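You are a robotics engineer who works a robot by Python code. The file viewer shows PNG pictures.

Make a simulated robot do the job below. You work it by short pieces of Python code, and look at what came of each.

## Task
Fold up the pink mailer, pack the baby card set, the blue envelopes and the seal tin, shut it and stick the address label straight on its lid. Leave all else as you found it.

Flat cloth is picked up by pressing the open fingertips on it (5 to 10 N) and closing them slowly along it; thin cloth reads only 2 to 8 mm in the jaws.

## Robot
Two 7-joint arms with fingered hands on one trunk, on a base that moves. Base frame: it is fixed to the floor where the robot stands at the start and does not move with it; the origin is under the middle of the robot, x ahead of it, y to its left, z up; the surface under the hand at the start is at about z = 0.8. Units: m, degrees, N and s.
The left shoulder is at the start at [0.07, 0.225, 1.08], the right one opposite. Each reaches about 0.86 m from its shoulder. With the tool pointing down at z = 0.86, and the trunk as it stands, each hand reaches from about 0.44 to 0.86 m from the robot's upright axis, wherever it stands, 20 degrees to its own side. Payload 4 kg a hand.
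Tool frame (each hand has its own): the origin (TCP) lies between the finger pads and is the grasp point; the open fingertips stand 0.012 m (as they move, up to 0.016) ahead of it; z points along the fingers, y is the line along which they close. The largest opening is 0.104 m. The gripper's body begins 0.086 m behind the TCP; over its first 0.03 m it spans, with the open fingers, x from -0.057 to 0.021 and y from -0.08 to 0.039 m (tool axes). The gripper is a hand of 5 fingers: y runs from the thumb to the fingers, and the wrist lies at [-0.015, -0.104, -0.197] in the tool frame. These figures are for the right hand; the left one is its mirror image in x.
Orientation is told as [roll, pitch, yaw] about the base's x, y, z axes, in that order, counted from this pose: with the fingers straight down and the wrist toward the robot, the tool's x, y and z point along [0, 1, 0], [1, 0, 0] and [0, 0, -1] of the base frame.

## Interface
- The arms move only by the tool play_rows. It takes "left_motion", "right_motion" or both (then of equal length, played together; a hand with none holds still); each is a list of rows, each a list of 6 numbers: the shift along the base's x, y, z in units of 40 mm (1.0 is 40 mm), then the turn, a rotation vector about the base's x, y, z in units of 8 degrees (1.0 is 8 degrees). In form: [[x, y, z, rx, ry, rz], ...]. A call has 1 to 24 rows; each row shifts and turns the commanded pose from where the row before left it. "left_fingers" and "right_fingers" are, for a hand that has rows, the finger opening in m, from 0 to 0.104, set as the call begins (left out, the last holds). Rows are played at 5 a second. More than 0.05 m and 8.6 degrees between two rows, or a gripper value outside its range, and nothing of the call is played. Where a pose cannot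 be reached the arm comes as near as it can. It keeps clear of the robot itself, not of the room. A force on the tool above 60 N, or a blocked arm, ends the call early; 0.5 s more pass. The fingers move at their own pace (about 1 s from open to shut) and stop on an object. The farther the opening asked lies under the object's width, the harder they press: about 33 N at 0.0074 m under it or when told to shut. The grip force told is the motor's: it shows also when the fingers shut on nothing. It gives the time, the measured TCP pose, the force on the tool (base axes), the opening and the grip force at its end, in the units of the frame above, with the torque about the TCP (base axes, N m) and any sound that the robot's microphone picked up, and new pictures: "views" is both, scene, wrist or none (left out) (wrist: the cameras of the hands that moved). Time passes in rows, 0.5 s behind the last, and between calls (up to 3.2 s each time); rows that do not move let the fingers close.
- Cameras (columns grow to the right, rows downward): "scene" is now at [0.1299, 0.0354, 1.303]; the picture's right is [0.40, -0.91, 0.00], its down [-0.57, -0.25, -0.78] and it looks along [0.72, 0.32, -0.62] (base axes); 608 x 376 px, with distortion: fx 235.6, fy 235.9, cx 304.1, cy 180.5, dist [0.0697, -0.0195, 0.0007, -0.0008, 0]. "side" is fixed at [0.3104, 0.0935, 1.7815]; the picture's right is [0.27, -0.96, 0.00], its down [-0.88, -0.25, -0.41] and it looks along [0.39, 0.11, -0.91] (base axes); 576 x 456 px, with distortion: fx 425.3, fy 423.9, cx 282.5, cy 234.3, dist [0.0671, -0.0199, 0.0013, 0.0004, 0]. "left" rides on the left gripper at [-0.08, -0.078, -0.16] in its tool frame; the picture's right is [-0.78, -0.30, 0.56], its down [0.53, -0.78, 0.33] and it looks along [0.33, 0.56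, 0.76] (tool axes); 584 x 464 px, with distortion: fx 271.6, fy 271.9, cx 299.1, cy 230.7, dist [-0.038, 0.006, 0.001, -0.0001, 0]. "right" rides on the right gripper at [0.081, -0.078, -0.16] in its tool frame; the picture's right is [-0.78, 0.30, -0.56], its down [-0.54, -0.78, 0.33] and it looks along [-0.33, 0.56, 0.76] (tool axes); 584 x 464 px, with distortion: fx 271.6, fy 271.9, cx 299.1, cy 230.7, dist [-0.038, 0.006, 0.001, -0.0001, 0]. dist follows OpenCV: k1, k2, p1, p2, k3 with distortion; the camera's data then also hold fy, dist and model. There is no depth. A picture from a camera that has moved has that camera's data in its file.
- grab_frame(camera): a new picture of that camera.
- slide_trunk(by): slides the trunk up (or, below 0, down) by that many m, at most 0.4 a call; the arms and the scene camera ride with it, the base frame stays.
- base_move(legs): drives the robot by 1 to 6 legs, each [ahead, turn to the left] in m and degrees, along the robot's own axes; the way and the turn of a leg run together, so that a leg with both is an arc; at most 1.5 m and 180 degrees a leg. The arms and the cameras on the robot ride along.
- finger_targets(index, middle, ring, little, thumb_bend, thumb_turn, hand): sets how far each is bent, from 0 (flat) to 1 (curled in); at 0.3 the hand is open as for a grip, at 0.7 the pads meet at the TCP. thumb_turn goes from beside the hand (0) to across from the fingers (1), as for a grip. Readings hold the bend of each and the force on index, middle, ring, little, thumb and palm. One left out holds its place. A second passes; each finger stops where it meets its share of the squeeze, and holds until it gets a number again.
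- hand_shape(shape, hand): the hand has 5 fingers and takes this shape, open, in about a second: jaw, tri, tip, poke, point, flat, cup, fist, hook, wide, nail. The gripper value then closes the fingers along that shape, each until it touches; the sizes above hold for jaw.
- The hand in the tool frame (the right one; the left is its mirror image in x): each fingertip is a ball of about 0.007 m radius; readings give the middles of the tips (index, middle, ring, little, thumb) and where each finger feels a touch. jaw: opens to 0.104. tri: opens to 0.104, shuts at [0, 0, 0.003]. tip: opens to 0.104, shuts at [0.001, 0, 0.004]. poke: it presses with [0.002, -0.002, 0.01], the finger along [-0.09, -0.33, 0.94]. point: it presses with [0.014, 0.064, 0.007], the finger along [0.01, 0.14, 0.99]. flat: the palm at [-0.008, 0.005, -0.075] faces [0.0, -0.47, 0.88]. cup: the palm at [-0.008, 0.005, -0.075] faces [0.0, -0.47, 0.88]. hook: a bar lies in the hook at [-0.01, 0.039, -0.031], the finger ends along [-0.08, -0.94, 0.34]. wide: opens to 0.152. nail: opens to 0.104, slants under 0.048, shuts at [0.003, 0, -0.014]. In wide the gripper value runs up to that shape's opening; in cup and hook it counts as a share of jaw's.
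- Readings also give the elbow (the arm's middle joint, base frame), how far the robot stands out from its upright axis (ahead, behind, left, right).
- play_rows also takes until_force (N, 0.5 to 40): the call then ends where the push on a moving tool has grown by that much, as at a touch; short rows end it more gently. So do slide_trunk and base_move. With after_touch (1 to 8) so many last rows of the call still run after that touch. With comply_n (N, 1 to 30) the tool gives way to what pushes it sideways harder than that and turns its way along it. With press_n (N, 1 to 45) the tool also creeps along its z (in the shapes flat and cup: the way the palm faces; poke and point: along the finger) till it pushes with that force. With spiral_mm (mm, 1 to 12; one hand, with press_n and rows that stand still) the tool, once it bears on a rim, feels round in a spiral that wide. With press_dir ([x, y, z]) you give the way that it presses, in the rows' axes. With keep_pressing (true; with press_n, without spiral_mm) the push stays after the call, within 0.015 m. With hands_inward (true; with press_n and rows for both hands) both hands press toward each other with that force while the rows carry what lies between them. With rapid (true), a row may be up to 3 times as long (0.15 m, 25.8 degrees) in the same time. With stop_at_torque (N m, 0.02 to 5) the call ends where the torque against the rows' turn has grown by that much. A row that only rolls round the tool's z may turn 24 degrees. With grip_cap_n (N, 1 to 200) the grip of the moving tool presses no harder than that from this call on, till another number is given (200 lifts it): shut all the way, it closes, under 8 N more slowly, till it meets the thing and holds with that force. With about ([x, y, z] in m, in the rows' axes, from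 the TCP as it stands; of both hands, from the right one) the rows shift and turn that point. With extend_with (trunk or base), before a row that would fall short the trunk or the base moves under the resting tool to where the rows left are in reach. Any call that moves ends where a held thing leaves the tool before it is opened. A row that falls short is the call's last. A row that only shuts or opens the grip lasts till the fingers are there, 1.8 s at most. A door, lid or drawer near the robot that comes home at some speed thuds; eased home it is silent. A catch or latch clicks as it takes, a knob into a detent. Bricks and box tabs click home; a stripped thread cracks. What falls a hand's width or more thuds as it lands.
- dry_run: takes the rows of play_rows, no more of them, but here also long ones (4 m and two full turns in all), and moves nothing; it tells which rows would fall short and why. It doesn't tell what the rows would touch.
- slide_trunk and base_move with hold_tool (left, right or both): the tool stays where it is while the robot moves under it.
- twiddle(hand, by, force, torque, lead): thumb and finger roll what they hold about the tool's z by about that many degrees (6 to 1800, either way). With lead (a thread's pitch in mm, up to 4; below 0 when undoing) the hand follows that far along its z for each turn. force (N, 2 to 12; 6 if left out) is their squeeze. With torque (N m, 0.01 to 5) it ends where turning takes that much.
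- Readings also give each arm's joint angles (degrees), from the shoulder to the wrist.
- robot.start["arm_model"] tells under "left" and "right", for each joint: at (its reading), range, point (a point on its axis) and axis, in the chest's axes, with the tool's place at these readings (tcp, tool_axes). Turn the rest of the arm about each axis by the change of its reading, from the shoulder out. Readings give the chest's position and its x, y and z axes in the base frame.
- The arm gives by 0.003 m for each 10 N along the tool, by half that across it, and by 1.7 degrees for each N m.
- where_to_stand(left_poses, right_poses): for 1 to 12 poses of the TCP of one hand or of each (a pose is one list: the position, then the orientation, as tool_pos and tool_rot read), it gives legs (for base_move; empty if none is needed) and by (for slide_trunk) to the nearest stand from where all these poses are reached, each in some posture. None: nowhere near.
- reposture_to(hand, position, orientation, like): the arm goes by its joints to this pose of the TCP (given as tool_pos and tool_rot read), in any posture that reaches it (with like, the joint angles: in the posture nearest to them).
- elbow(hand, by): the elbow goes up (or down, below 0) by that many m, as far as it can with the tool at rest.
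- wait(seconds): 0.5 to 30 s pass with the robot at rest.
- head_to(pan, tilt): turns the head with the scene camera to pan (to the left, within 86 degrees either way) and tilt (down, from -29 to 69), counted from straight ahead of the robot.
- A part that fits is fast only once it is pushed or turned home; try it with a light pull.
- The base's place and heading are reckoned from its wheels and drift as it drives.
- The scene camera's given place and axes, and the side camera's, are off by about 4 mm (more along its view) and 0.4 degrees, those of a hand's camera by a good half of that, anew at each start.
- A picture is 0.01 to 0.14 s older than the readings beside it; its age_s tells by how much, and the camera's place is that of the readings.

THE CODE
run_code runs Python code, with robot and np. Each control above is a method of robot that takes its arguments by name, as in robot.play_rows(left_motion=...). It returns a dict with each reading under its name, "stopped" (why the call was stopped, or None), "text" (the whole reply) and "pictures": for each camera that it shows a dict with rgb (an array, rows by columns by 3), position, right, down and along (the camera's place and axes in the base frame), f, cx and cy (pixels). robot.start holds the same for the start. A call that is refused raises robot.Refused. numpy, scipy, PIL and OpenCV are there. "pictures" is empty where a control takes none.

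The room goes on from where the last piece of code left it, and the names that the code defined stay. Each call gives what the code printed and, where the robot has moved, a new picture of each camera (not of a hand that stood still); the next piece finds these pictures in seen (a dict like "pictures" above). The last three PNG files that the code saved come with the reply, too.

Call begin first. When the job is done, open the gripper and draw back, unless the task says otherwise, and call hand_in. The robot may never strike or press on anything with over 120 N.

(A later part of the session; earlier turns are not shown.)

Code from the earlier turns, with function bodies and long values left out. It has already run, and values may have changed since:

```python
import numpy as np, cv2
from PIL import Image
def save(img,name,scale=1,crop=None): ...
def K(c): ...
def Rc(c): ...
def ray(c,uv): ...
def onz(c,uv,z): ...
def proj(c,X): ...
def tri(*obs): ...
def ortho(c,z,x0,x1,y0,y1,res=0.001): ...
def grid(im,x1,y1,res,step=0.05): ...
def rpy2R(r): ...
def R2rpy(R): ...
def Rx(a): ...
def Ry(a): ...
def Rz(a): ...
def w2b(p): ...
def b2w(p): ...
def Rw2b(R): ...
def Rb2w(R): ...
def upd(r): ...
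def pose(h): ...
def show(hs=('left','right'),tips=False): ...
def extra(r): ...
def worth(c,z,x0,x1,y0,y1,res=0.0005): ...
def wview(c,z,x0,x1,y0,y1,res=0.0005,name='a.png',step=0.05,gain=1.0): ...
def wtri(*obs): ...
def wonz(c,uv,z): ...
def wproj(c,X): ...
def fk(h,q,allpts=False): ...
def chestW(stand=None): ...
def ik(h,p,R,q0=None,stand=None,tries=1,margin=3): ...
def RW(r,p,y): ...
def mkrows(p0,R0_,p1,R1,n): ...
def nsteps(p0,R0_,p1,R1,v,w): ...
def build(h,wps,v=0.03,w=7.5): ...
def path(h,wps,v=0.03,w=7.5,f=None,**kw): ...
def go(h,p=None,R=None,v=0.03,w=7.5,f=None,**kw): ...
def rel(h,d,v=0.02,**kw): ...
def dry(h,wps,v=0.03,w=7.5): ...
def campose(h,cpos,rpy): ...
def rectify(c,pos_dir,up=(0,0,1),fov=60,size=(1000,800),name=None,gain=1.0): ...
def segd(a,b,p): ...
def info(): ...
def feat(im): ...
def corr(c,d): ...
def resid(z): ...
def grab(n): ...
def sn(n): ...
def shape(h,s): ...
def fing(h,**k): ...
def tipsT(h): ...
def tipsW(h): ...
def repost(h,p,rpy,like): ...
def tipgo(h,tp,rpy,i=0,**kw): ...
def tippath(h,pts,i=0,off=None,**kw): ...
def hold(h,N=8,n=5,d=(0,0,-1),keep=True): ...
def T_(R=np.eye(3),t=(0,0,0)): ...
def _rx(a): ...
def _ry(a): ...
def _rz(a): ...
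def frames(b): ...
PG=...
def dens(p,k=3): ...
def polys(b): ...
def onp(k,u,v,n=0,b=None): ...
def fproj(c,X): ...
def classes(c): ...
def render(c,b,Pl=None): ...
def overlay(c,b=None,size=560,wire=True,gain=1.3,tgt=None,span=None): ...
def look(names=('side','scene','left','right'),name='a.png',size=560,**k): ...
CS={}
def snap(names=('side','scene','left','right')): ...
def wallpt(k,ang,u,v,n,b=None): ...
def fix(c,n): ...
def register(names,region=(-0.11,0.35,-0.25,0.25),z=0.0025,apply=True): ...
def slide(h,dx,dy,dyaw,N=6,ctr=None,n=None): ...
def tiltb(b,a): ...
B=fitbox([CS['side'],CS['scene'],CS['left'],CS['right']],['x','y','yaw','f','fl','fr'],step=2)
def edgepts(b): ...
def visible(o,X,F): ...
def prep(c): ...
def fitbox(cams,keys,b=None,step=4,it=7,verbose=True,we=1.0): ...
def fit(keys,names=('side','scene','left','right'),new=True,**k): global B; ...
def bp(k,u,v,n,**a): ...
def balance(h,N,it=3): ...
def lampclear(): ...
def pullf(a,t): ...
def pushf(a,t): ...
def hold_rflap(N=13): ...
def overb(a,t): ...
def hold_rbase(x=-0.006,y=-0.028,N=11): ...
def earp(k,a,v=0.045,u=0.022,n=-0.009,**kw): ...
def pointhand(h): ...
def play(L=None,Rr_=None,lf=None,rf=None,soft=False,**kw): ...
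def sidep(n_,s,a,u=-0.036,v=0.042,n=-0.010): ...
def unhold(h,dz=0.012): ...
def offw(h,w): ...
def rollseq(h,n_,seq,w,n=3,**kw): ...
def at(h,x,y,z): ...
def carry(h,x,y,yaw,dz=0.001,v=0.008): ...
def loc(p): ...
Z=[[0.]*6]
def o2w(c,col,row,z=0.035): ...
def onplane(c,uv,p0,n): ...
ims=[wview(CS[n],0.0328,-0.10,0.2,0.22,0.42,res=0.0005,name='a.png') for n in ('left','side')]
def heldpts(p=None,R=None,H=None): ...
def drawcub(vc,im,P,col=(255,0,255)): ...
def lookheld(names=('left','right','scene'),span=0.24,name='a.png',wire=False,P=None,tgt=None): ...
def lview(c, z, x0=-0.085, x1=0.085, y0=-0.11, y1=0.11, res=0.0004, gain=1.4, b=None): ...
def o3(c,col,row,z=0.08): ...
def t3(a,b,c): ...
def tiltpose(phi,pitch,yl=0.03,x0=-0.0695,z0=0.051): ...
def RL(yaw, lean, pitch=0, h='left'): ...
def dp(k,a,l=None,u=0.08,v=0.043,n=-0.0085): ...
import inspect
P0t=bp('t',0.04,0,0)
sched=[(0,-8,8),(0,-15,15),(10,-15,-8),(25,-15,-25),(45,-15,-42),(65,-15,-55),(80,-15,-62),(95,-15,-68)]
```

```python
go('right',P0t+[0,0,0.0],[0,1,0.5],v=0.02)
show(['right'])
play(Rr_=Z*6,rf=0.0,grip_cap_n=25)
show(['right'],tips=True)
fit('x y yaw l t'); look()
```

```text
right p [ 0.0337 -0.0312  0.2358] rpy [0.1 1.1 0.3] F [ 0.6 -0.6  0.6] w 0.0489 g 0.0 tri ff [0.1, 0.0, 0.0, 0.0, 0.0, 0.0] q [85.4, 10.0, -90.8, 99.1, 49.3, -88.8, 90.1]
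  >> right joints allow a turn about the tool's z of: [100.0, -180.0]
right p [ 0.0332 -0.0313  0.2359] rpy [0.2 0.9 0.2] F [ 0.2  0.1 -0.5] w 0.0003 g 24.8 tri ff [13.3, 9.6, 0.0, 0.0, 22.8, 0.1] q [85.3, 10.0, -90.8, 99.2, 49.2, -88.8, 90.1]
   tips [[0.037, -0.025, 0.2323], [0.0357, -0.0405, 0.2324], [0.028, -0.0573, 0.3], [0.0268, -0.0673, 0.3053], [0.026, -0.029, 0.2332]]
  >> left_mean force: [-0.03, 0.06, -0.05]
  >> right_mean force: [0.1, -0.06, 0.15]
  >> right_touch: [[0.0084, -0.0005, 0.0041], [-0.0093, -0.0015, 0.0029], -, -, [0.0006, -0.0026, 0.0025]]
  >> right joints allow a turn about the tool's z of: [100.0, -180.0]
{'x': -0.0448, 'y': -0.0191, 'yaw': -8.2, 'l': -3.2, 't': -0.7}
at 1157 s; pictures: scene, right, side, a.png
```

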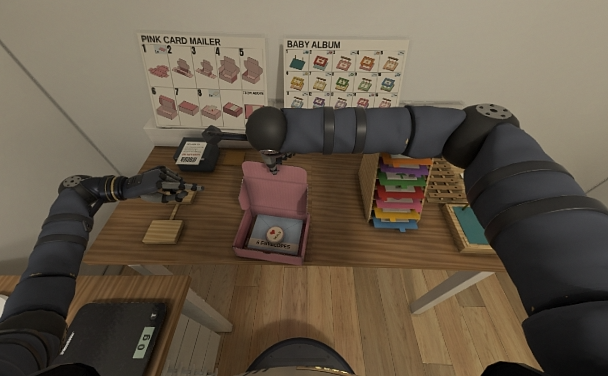

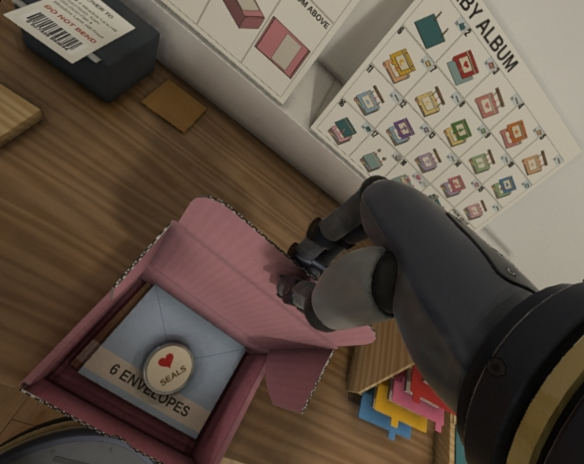

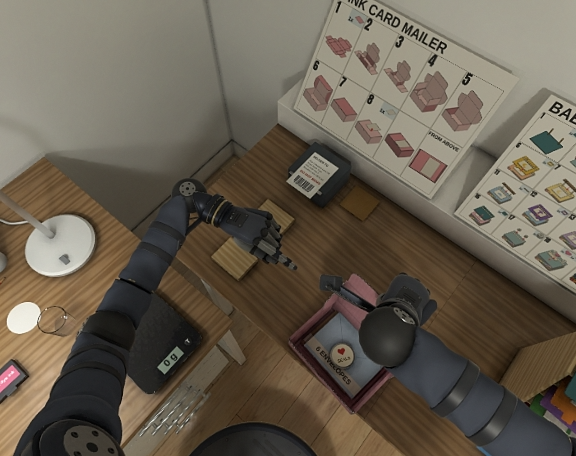

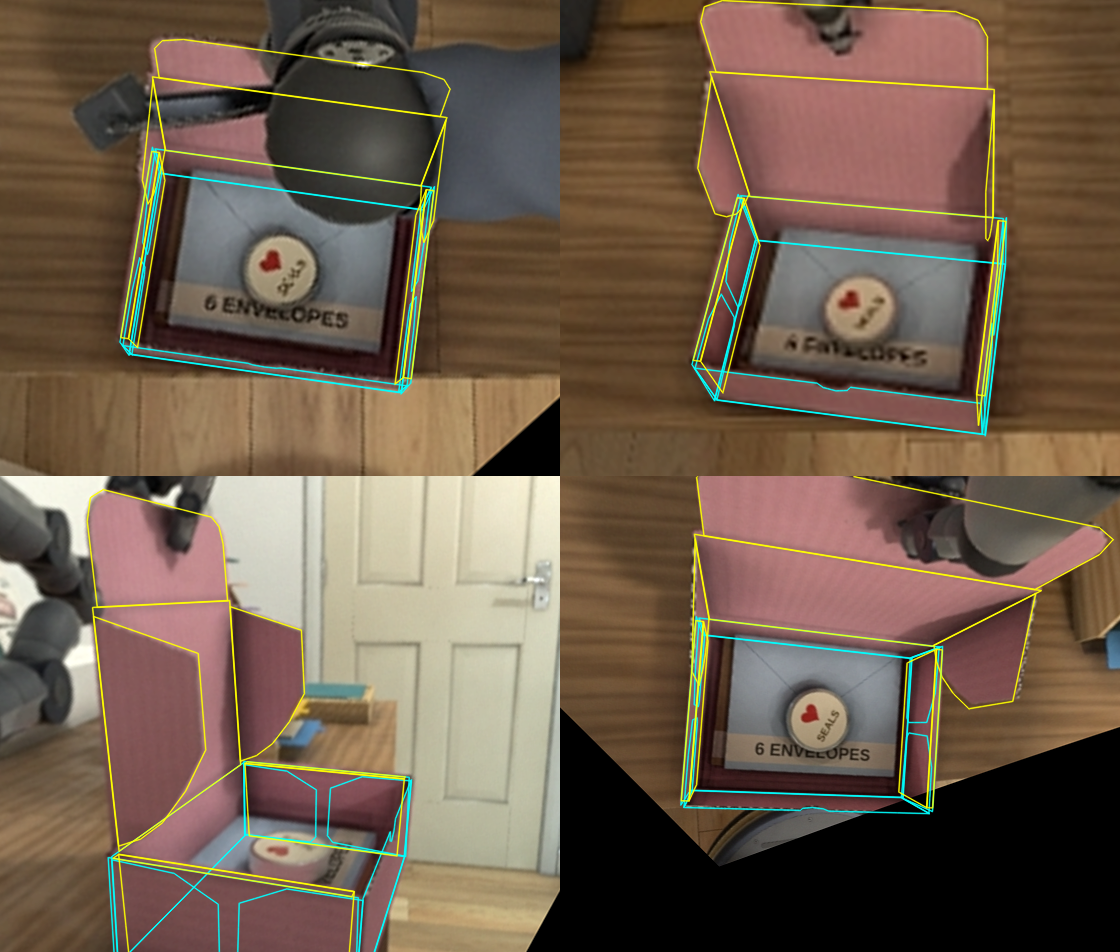

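```python
go('right',P0t+[0.004,0,0.0],[0,1,9.0],w=2)
show(['right'])
B['yaw']=0.5; B['x']=-0.040; B['y']=-0.03
fit('x y yaw l t'); look()
```

```text
right p [ 0.0374 -0.0313  0.2382] rpy [0.1 0.9 9.2] F [-0.  -0.4 -0.5] w 0.0003 g 24.8 tri ff [14.1, 10.9, 0.0, 0.0, 25.0, 0.0] q [85.5, 12.5, -90.4, 99.8, 49.9, -82.7, 81.1]
  >> right_touch: [[0.0113, -0.0011, 0.0029], [-0.0085, -0.0021, 0.0034], -, -, [0.0028, -0.0031, 0.0026]]
  >> right joints allow a turn about the tool's z of: [110.0, -160.0]
{'x': -0.0418, 'y': -0.0391, 'yaw': 8.3, 'l': -3.3, 't': -3.9}
at 1158 s; pictures: scene, right, side, a.png
```

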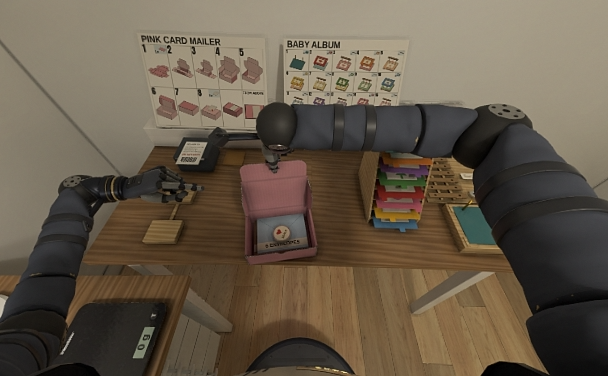

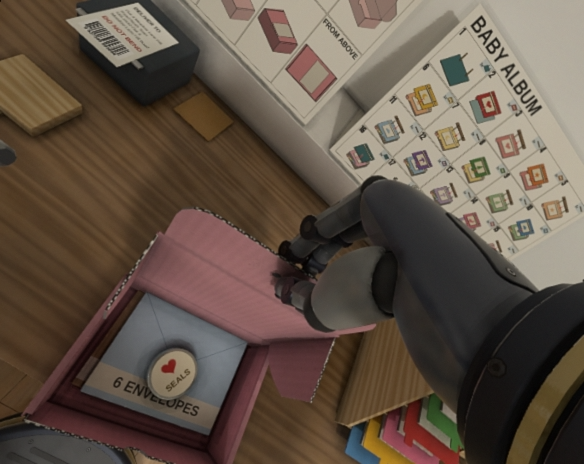

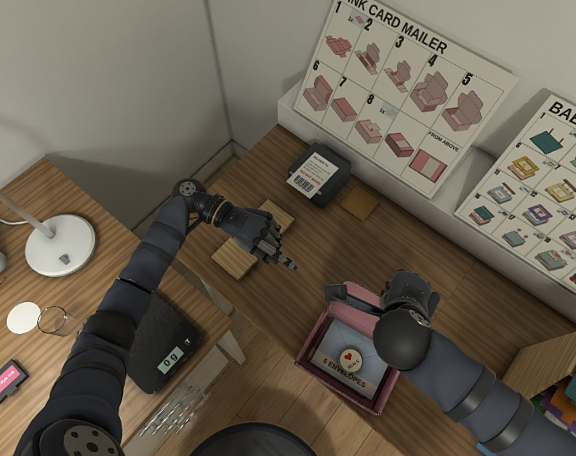

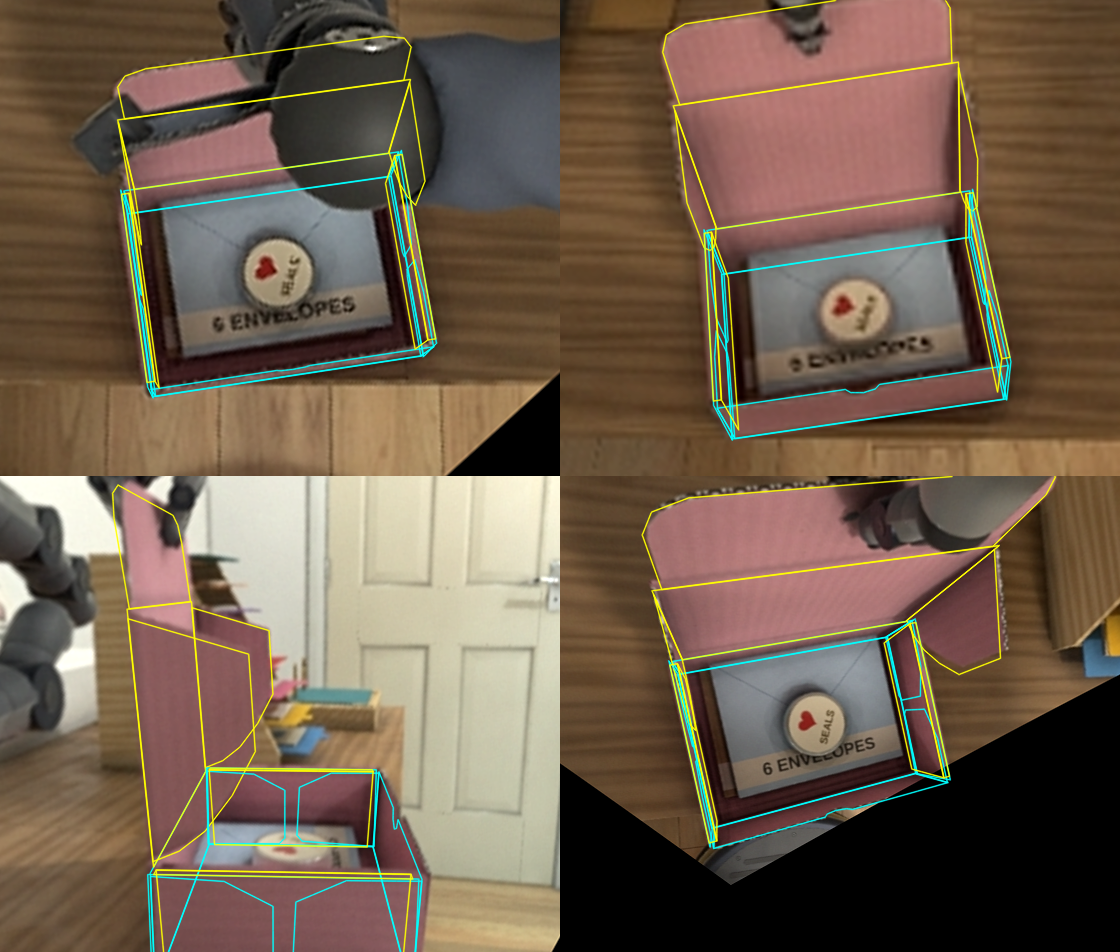

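```python
go('right',P0t+[0.004,0,-0.001],[0,1,4.0],w=1.5)
B['yaw']=4; B['x']=-0.040; B['y']=-0.035
fit('x y yaw l t')
show(['right'])
print(loc(pose('right')[0]), loc(bp('t',0.04,0,0)))
def tuckpose(t_,l_,pi_,u=0.039,v=0.0,dz=0):
    return (bp('t',u,v,0,t=t_,l=l_)+[0,0,dz],[0,pi_,B['yaw']])
path('right',[tuckpose(8,-8,-12)+(4,),tuckpose(22,-13,-25)+(4,)])
show(['right'])
B['t']=22;B['l']=-13
fit('x y yaw l t'); look()
```

```text
{'x': -0.04, 'y': -0.0396, 'yaw': 7.6, 'l': -2.6, 't': -1.6}
right p [ 0.0364 -0.0313  0.2367] rpy [-0.2  1.3  4. ] F [ 0.1  0.3 -0.3] w 0.0003 g 24.8 tri ff [12.1, 13.2, 0.0, 0.1, 25.1, 0.0] q [86.2, 10.8, -91.8, 98.5, 50.3, -85.2, 86.4]
  >> right_touch: [[0.012, -0.0013, 0.0032], [-0.0086, -0.0003, 0.0027], -, -, [0.0016, -0.0036, 0.0033]]
  >> right joints allow a turn about the tool's z of: [100.0, -170.0]
[ 0.0768 -0.0019  0.234 ] [ 0.075  -0.      0.2341]
right p [ 0.0482 -0.0272  0.233 ] rpy [  0.2 -25.3   7.5] F [-1.  -0.4  3.9] w 0.0003 g 24.7 tri ff [13.3, 12.8, 0.1, 0.0, 26.5, 0.0] q [83.0, 12.2, -101.9, 109.7, 16.6, -86.9, 100.0]
  >> right_touch: [[0.0088, 0.0002, 0.0017], [-0.0082, 0.0, 0.0039], -, -, [0.0012, -0.0021, 0.003]]
  >> right joints allow a turn about the tool's z of: [90.0, -90.0]
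{'x': -0.0357, 'y': -0.0371, 'yaw': 7.2, 'l': -10.2, 't': 15.8}
at 1161 s; pictures: scene, right, side, a.png
```

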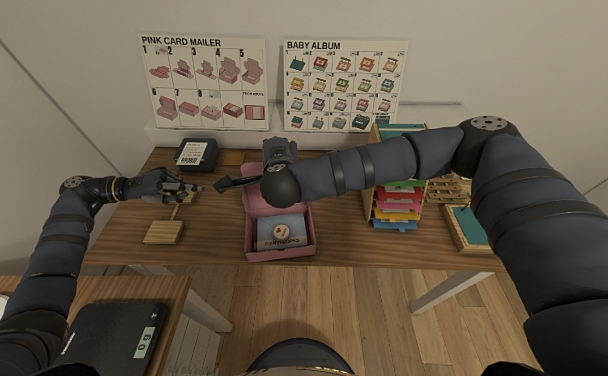

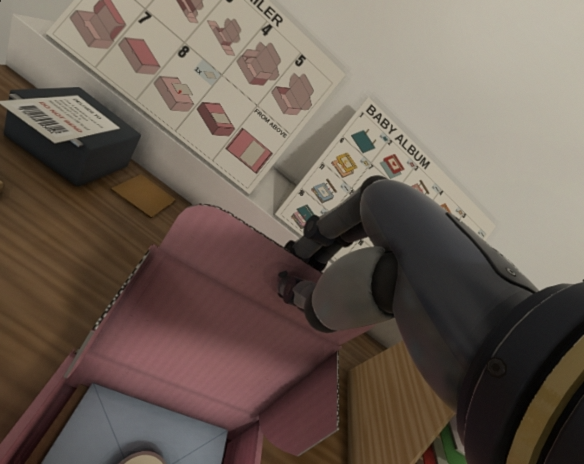

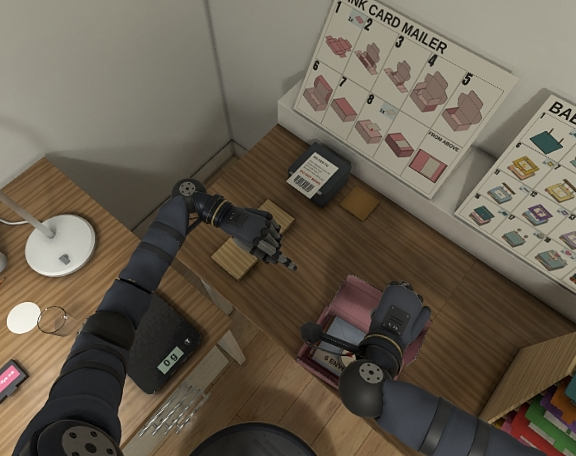

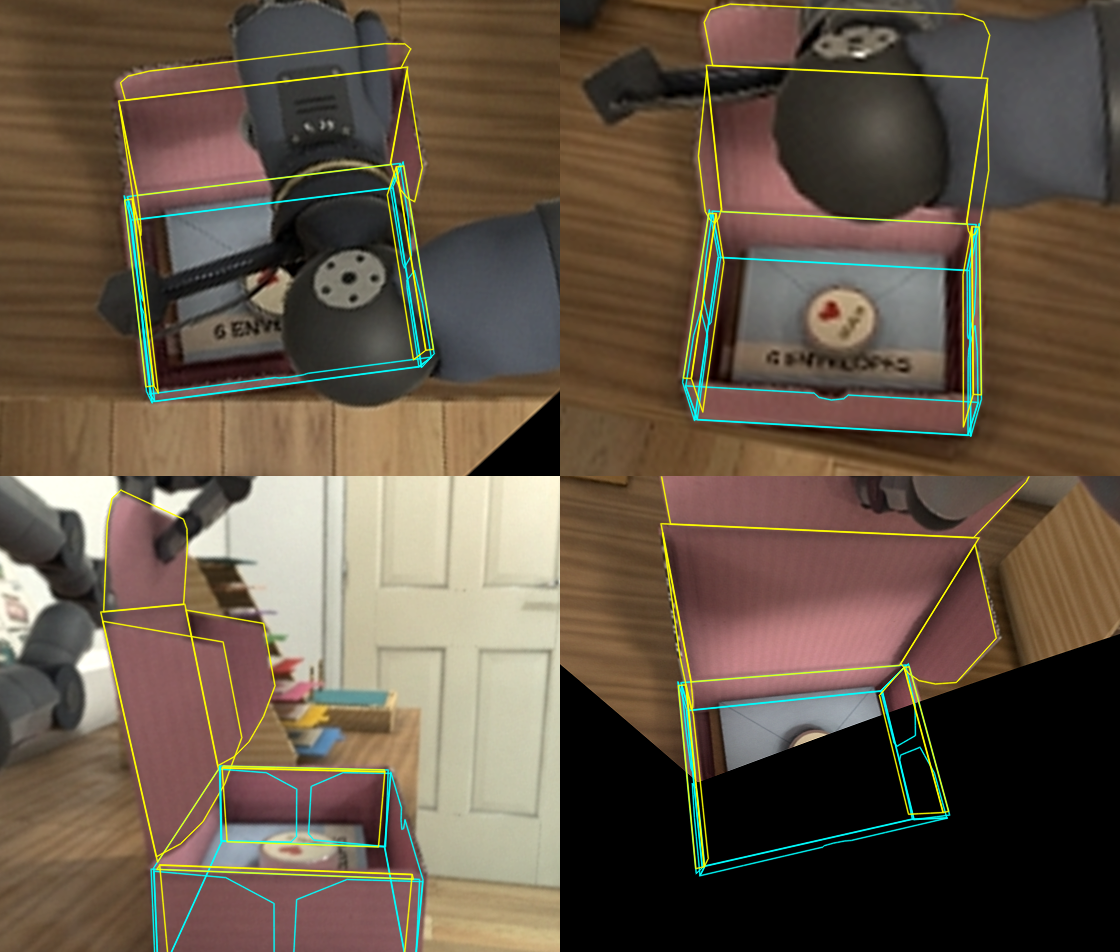

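```python
path('right',[tuckpose(33,-14,-34)+(3,),tuckpose(45,-15,-42)+(3,),tuckpose(60,-15,-52)+(3,)])
show(['right'])
B['t']=58;B['l']=-15
fit('x y yaw l t'); look()
```

```text
right p [ 0.0375 -0.0285  0.2214] rpy [  0.4 -51.8   6.9] F [ 1.  -2.4  4.7] w 0.0003 g 25.2 tri ff [12.2, 14.6, 0.0, 0.0, 23.7, 0.0] q [75.2, 8.3, -115.8, 108.9, -19.2, -100.4, 111.1]
  >> right_touch: [[0.009, 0.0001, 0.0033], [-0.0081, -0.0005, 0.0035], -, -, [0.0004, -0.0019, 0.003]]
  >> right joints allow a turn about the tool's z of: [70.0, -120.0]
{'x': -0.0332, 'y': -0.037, 'yaw': 7.5, 'l': -15.0, 't': 56.2}
at 1163 s; pictures: scene, right, side, a.png
```

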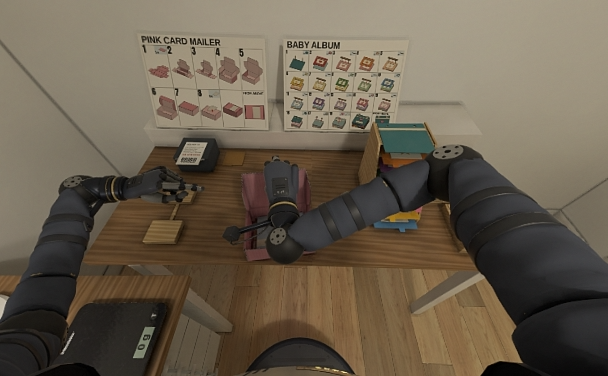

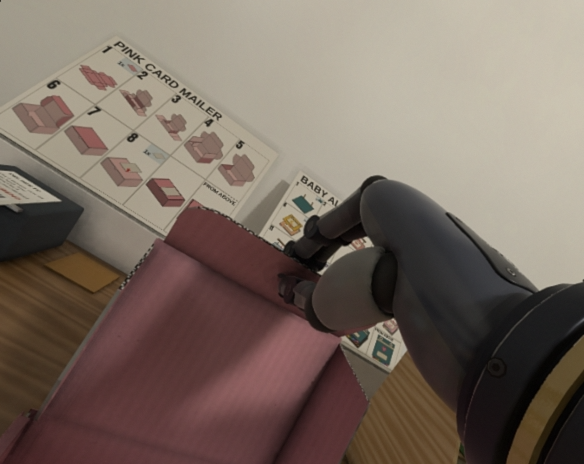

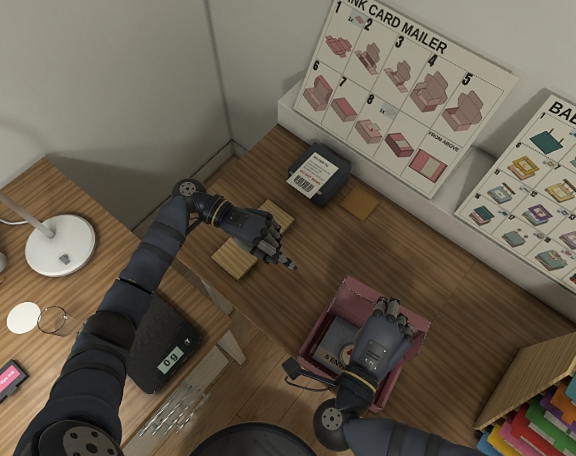

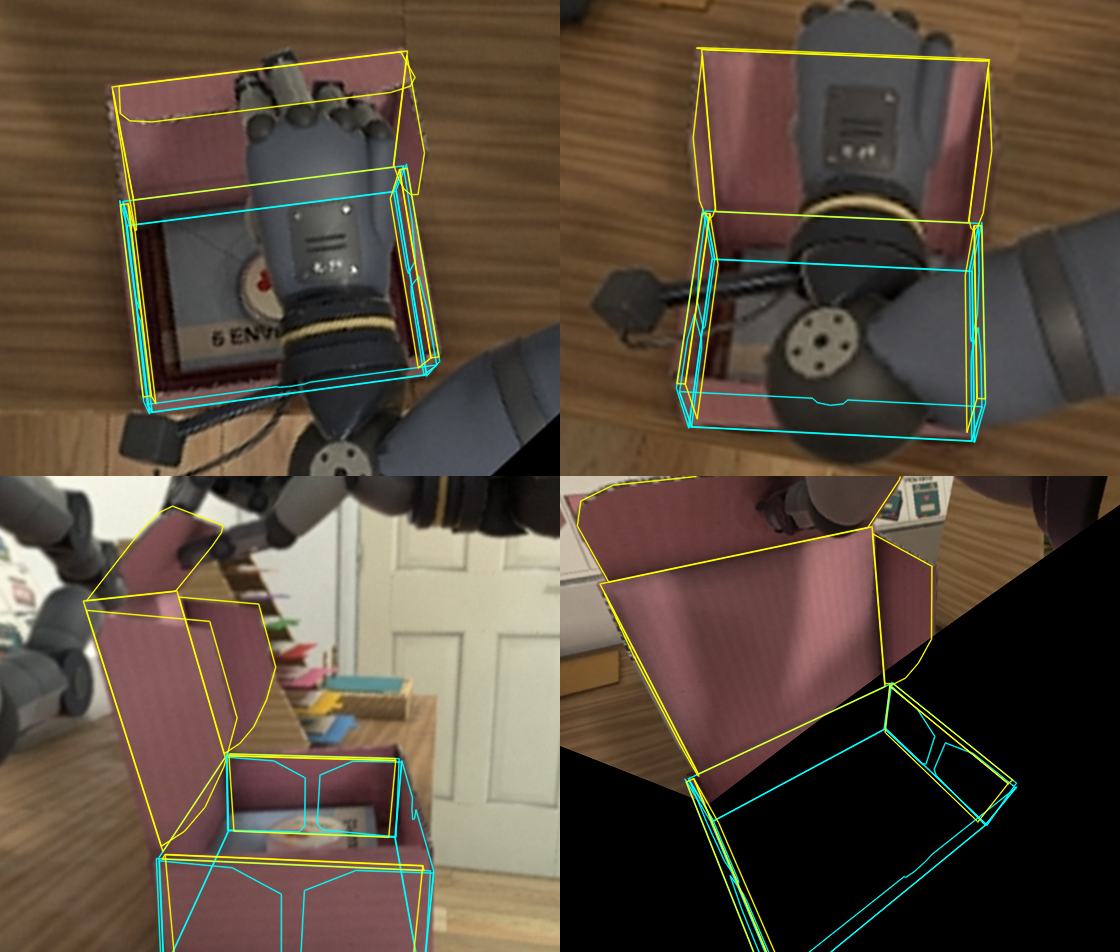

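```python
B['x']=-0.036
path('right',[tuckpose(68,-10,-59)+(3,),tuckpose(82,-7,-68)+(3,)])
show(['right'])
B['t']=80;B['l']=-7
fit('x y yaw l t'); look()
```

```text
right p [ 0.0059 -0.0314  0.2058] rpy [ -0.4 -68.4   8. ] F [-0.4 -0.5  5.1] w 0.0003 g 25.1 tri ff [13.1, 15.2, 0.2, 0.0, 23.4, 0.1] q [62.3, 7.9, -119.0, 102.3, -46.9, -106.3, 108.8]
  >> right_touch: [[0.0091, 0.0, 0.0041], [-0.0088, -0.0005, 0.0038], -, -, [0.0005, -0.003, 0.0024]]
  >> right joints allow a turn about the tool's z of: [80.0, -140.0]
{'x': -0.0386, 'y': -0.0354, 'yaw': 7.2, 'l': -8.3, 't': 82.5}
at 1165 s; pictures: scene, right, side, a.png
```

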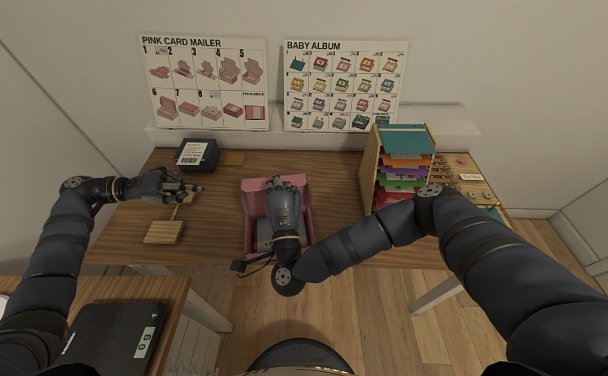

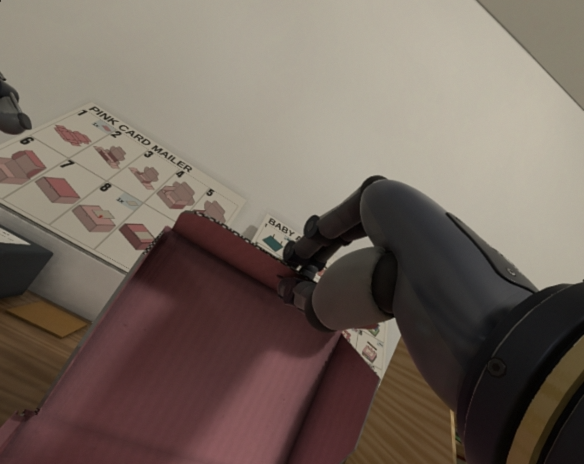

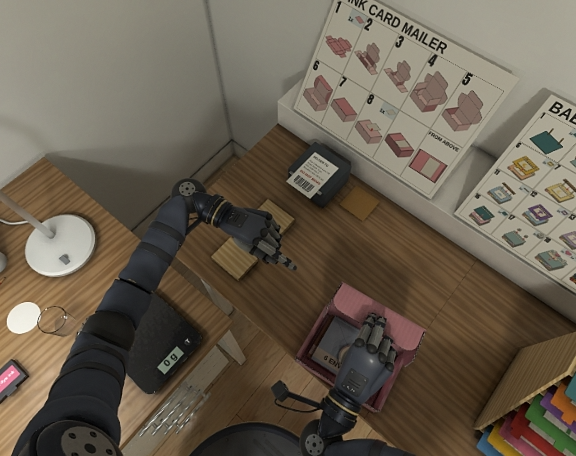

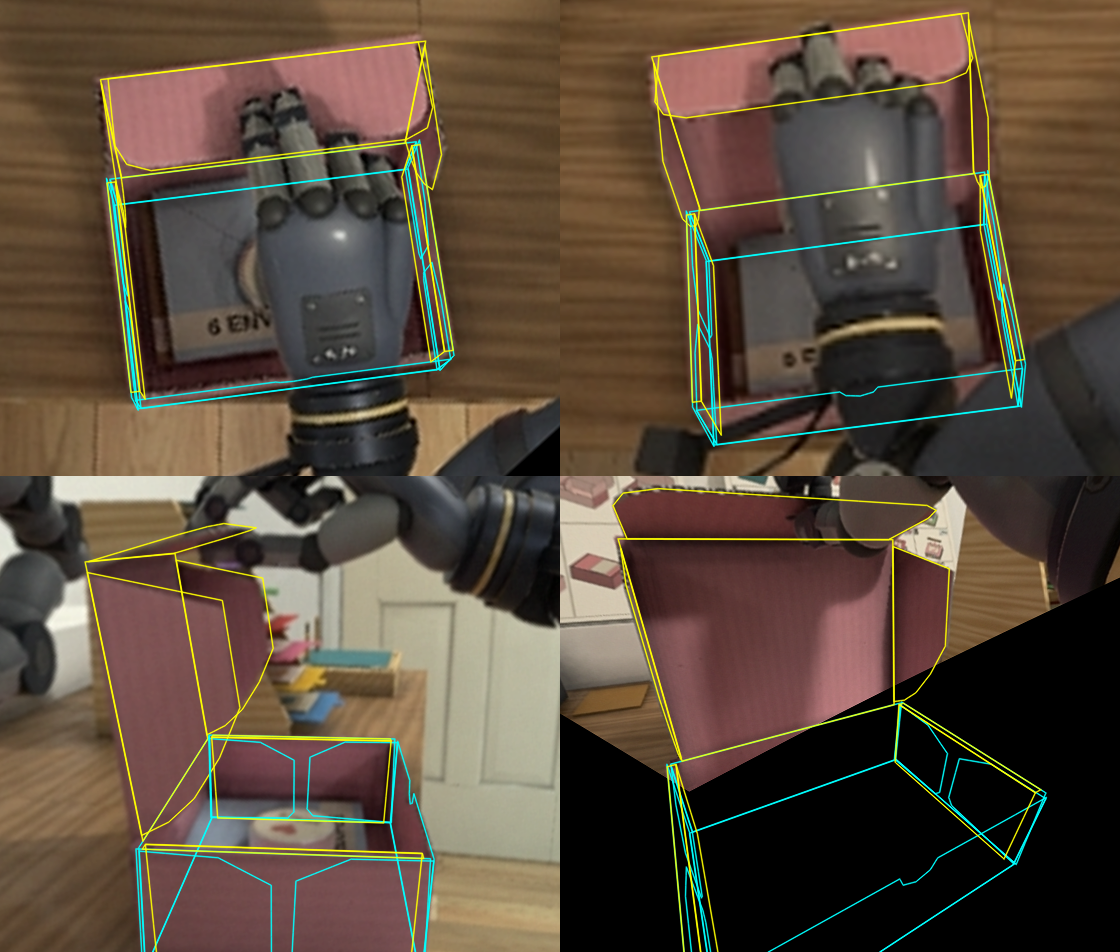

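```python
print(PG['t'],PG['dl'],PG['l'])
path('right',[tuckpose(92,-8,-73)+(2,),tuckpose(101,-9,-78)+(3,)])
show(['right'])
B['t']=100;B['l']=-9
fit('x y yaw l t'); look()
```

```text
[(0, -0.083), (0, 0.083), (0.042, 0.083), (0.054, 0.078), (0.0595, 0.066), (0.0595, -0.066), (0.054, -0.078), (0.042, -0.083)] [(0.003, 0), (0.008, 0.014), (0.018, 0.028), (0.036, 0.043), (0.058, 0.056), (0.106, 0.056), (0.126, 0)] [(0, -0.087), (0, 0.087), (0.1305, 0.087), (0.1305, -0.087)]
right p [ 0.0101 -0.0301  0.1952] rpy [  0.4 -78.3   6.6] F [-0.5 -1.1  5.6] w 0.0003 g 25.2 tri ff [13.2, 15.6, 0.1, 0.0, 22.8, 0.0] q [53.9, 7.8, -115.5, 92.0, -62.6, -103.9, 109.8]
  >> right_touch: [[0.009, -0.0008, 0.0038], [-0.006, 0.0001, 0.0069], -, -, [-0.0002, -0.0035, 0.0015]]
  >> right joints allow a turn about the tool's z of: [90.0, -150.0]
{'x': -0.0393, 'y': -0.0346, 'yaw': 6.6, 'l': -10.8, 't': 98.5}
at 1166 s; pictures: scene, right, side, a.png
```

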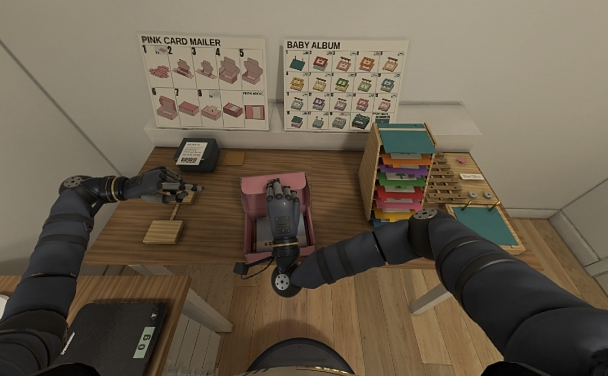

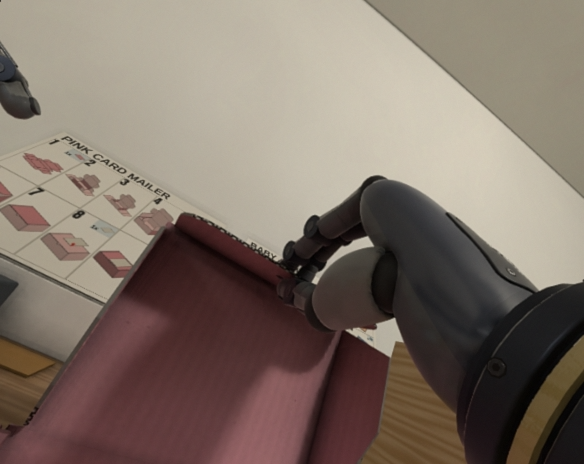

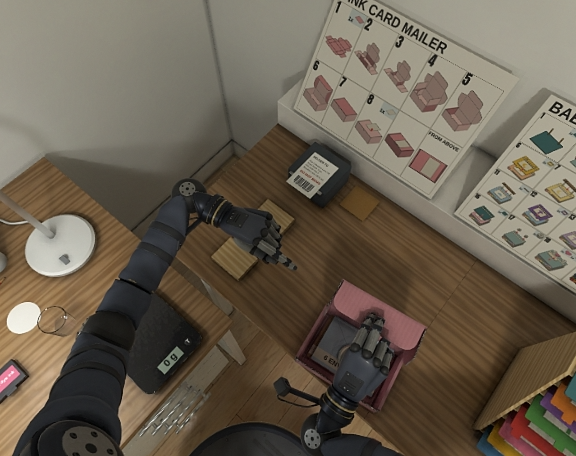

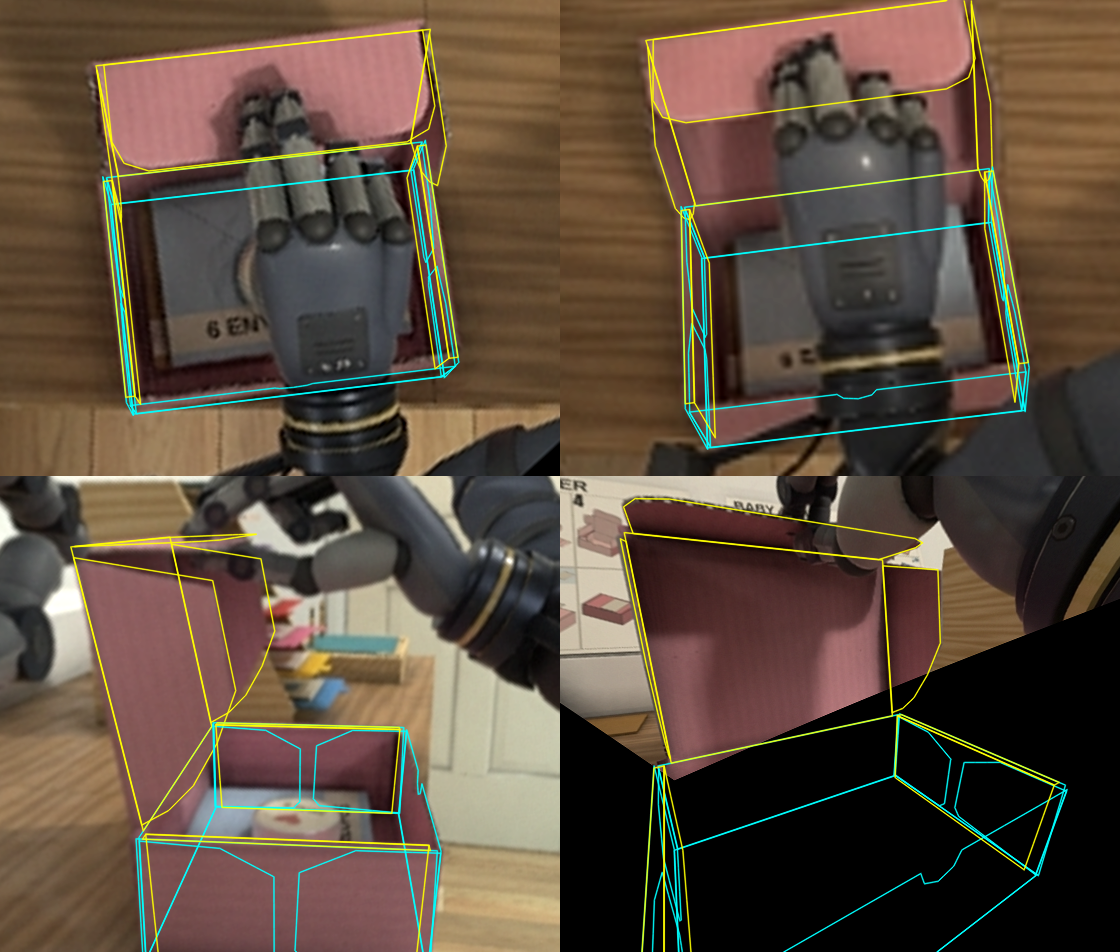

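```python
path('right',[tuckpose(85,-6,-72)+(2,),tuckpose(72,-4,-66)+(3,)])
show(['right'])
play(Rr_=Z*5,rf=0.045,soft=True)
p,R=pose('right')
go('right',p-0.06*R[:,2],None,v=0.02)
show(['right'])
B['t']=70;B['l']=-4
fit('x y yaw l t dl dr'); look()
```

```text
right p [-0.0007 -0.03    0.2079] rpy [ -0.1 -65.6   6.8] F [ 0.7 -0.3  1.7] w 0.0003 g 24.7 tri ff [10.7, 13.6, 0.0, 0.0, 22.6, 0.0] q [48.4, 12.7, -102.9, 104.9, -57.4, -95.4, 96.6]
  >> right_touch: [[0.0049, -0.001, 0.0043], [-0.0083, -0.0011, 0.0044], -, -, [-0.0013, -0.0023, 0.0016]]
  >> right joints allow a turn about the tool's z of: [70.0, -150.0]
right p [-0.0564 -0.0377  0.2314] rpy [ -1.  -65.3   7.2] F [-0.3  0.3  0.5] w 0.0448 g 0.0 tri ff [0.0, 0.0, 0.0, 0.1, 0.1, 0.0] q [41.4, 13.7, -100.7, 114.8, -64.5, -98.1, 85.7]
  >> right joints allow a turn about the tool's z of: [60.0, -170.0]
{'x': -0.0355, 'y': -0.0324, 'yaw': 6.4, 'l': -3.5, 't': 65.1, 'dl': 97.1, 'dr': 82.3}
at 1172 s; pictures: scene, right, side, a.png
```

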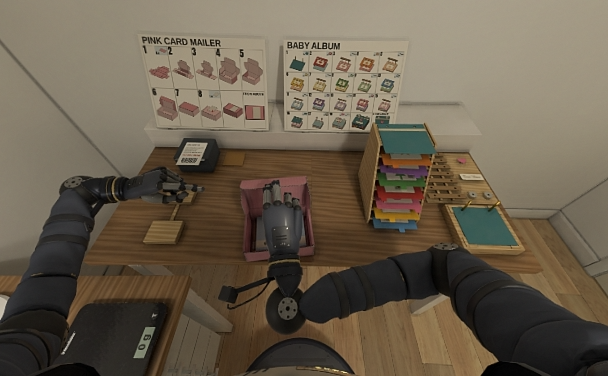

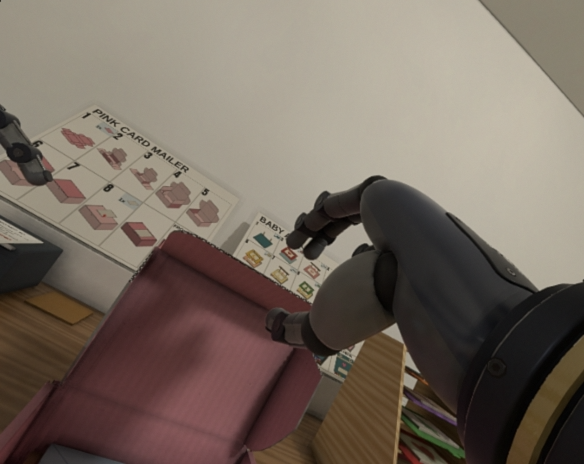

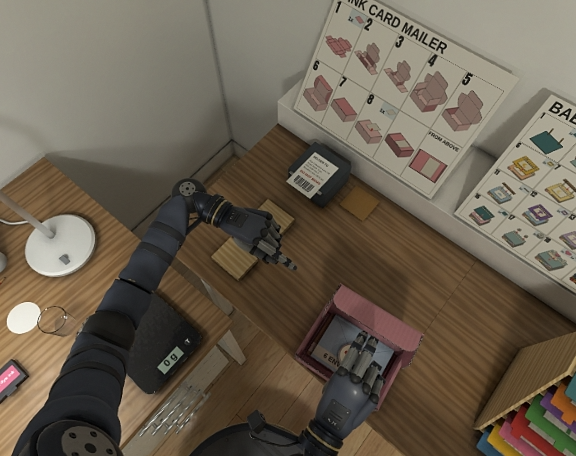

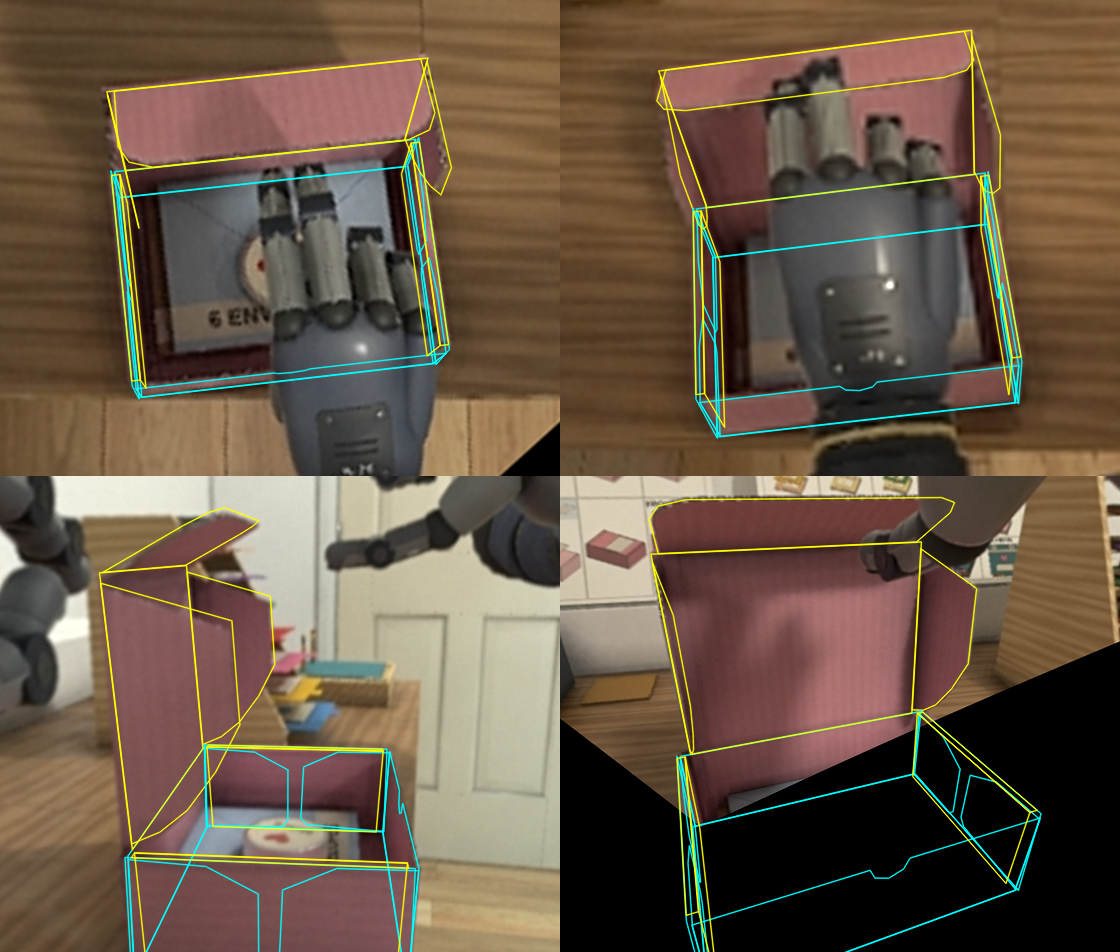

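```python
def camgo(h,cpos,rpy,**k):
    R=RW(*rpy); off=np.array([0.081 if h=='right' else -0.08,-0.078,-0.16])
    return np.array(cpos)-R@off
for yl in (0.087,0,-0.087):
    cp_=at('right',-0.22,yl,0.26)
    p_=camgo('right',cp_,[0,-35,-5]); print(cp_,p_,ik('right',p_,RW(0,-35,-5)))
```

```text
[-0.2637  0.0297  0.26  ] [-0.1157 -0.0646  0.1737] (np.float64(0.0), array([  29.,    9.,  -90.,  123.,  -47., -112.,   75.]), array([-0.261, -0.354,  0.183]))
[-0.2541 -0.0568  0.26  ] [-0.1061 -0.1511  0.1737] (np.float64(0.0), array([  30.,   26.,  -90.,  134.,  -44., -108.,   79.]), array([-0.265, -0.449,  0.208]))
[-0.2445 -0.1433  0.26  ] [-0.0965 -0.2375  0.1737] (np.float64(3.6), array([ 10.,  43., -68., 141., -46., -88.,  76.]), array([-0.364, -0.531,  0.221]))
at 1172 s; pictures: none, as the robot has not moved
```

```python
VW=[]
for yl,yw_ in ((0.05,5),(-0.04,15)):
    cp_=at('right',-0.24,yl,0.28)
    p_=camgo('right',cp_,[0,-35,yw_]); print(p_,ik('right',p_,RW(0,-35,yw_))[0])
    go('right',p_,[0,-35,yw_]); show(['right'])
    play(Rr_=Z*1)
    B['dl']=90;B['dr']=87
    fit('x y yaw l t dl dr',names=('right',))
    VW.append((CS['right'],dict(B)))
ims=[overlay(c,b,size=700,gain=1.8) for c,b in VW]; ims2=[overlay(c,b,size=700,gain=1.8,wire=False) for c,b in VW]
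Image.fromarray(np.vstack([np.hstack(ims),np.hstack(ims2)])).save('a.png')
```

```text
[-0.1174 -0.0765  0.1937] 0.0
left p [0.0003 0.1979 0.1534] rpy [ -0.1 -46.2 -79.3] F [-0.6  0.5  0.5] w 0.0002 g 0.0 point ff [0.1, 0.1, 0.0, 0.0, 0.0, 0.0] q [17.9, 34.8, 4.2, 68.8, 114.7, -95.2, -88.2]
right p [-0.105  -0.0702  0.1995] rpy [  0.2 -40.    5.3] F [ 0.1  0.4 -0.5] w 0.0448 g 0.0 tri ff [0.0, 0.0, 0.0, 0.0, 0.0, 0.0] q [29.1, 16.7, -88.7, 130.2, -47.9, -100.0, 70.9]
  >> right hand out of reach, approached as far as the arm can: row 5 (row 5: the arm would meet the robot's body; short by 0.012 m and 5.0 degrees)
  >> right joints allow a turn about the tool's z of: [0.0, -230.0]
chest [-0.49   -0.0977  0.4699] head 0.4 elbows [-0.319  0.314  0.22 ] [-0.26  -0.395  0.19 ]
lamp clearance 0.233
Traceback (most recent call last):
  File "code181", line 5, in <module>
    go('right',p_,[0,-35,yw_]); show(['right'])
    ~~^^^^^^^^^^^^^^^^^^^^^^^^
  File "code8", line 28, in go
    def go(h,p=None,R=None,v=0.03,w=7.5,f=None,**kw): return path(h,[(p,R)],v,w,f,**kw)
                                                             ~~~~^^^^^^^^^^^^^^^^^^^^^^
  File "code8", line 27, in path
    return play(L=rows,lf=f,**kw) if h=='left' else play(Rr_=rows,rf=f,**kw)
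                                                    ~~~~^^^^^^^^^^^^^^^^^^^^
  File "code64", line 17, in play
    show(); info(); raise RuntimeError('move fell short')
                    ^^^^^^^^^^^^^^^^^^^^^^^^^^^^^^^^^^^^^
RuntimeError: move fell short
at 1173 s; pictures: scene, right, side
```

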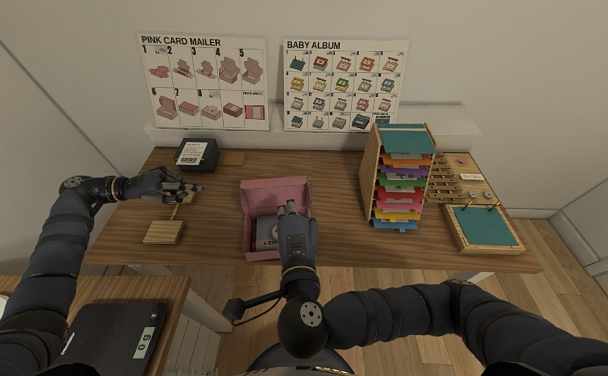

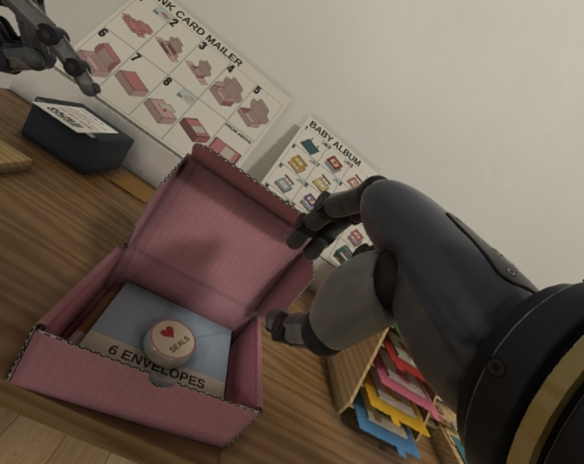

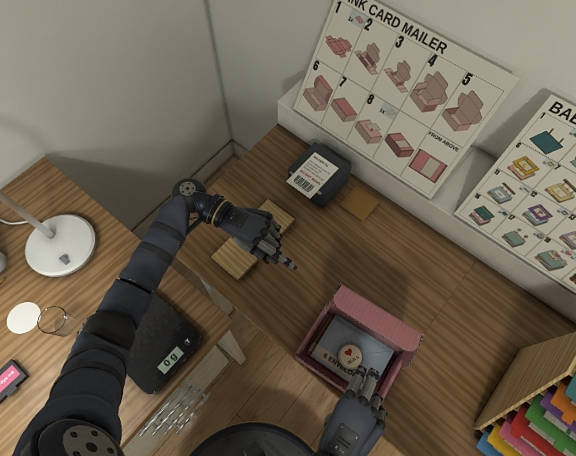

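```python
B['dl']=90;B['dr']=87
fit('x y yaw l t dl dr f',names=('right',))
c=CS['right']; print(loc(b2w(c['position'])))
ims=[overlay(c,size=640,gain=2.0,tgt=bp(k,0.06,0.02,0),span=0.16,wire=w_) for w_ in (True,False) for k in ('dl','dr')]
Image.fromarray(np.vstack([np.hstack(ims[:2]),np.hstack(ims[2:])])).save('a.png')
```

```text
{'x': -0.0351, 'y': -0.033, 'yaw': 7.4, 'l': -3.5, 't': 66.4, 'dl': 101.8, 'dr': 82.0, 'f': 85.5}
[-0.2331  0.0552  0.2689]
at 1173 s; pictures: a.png
```

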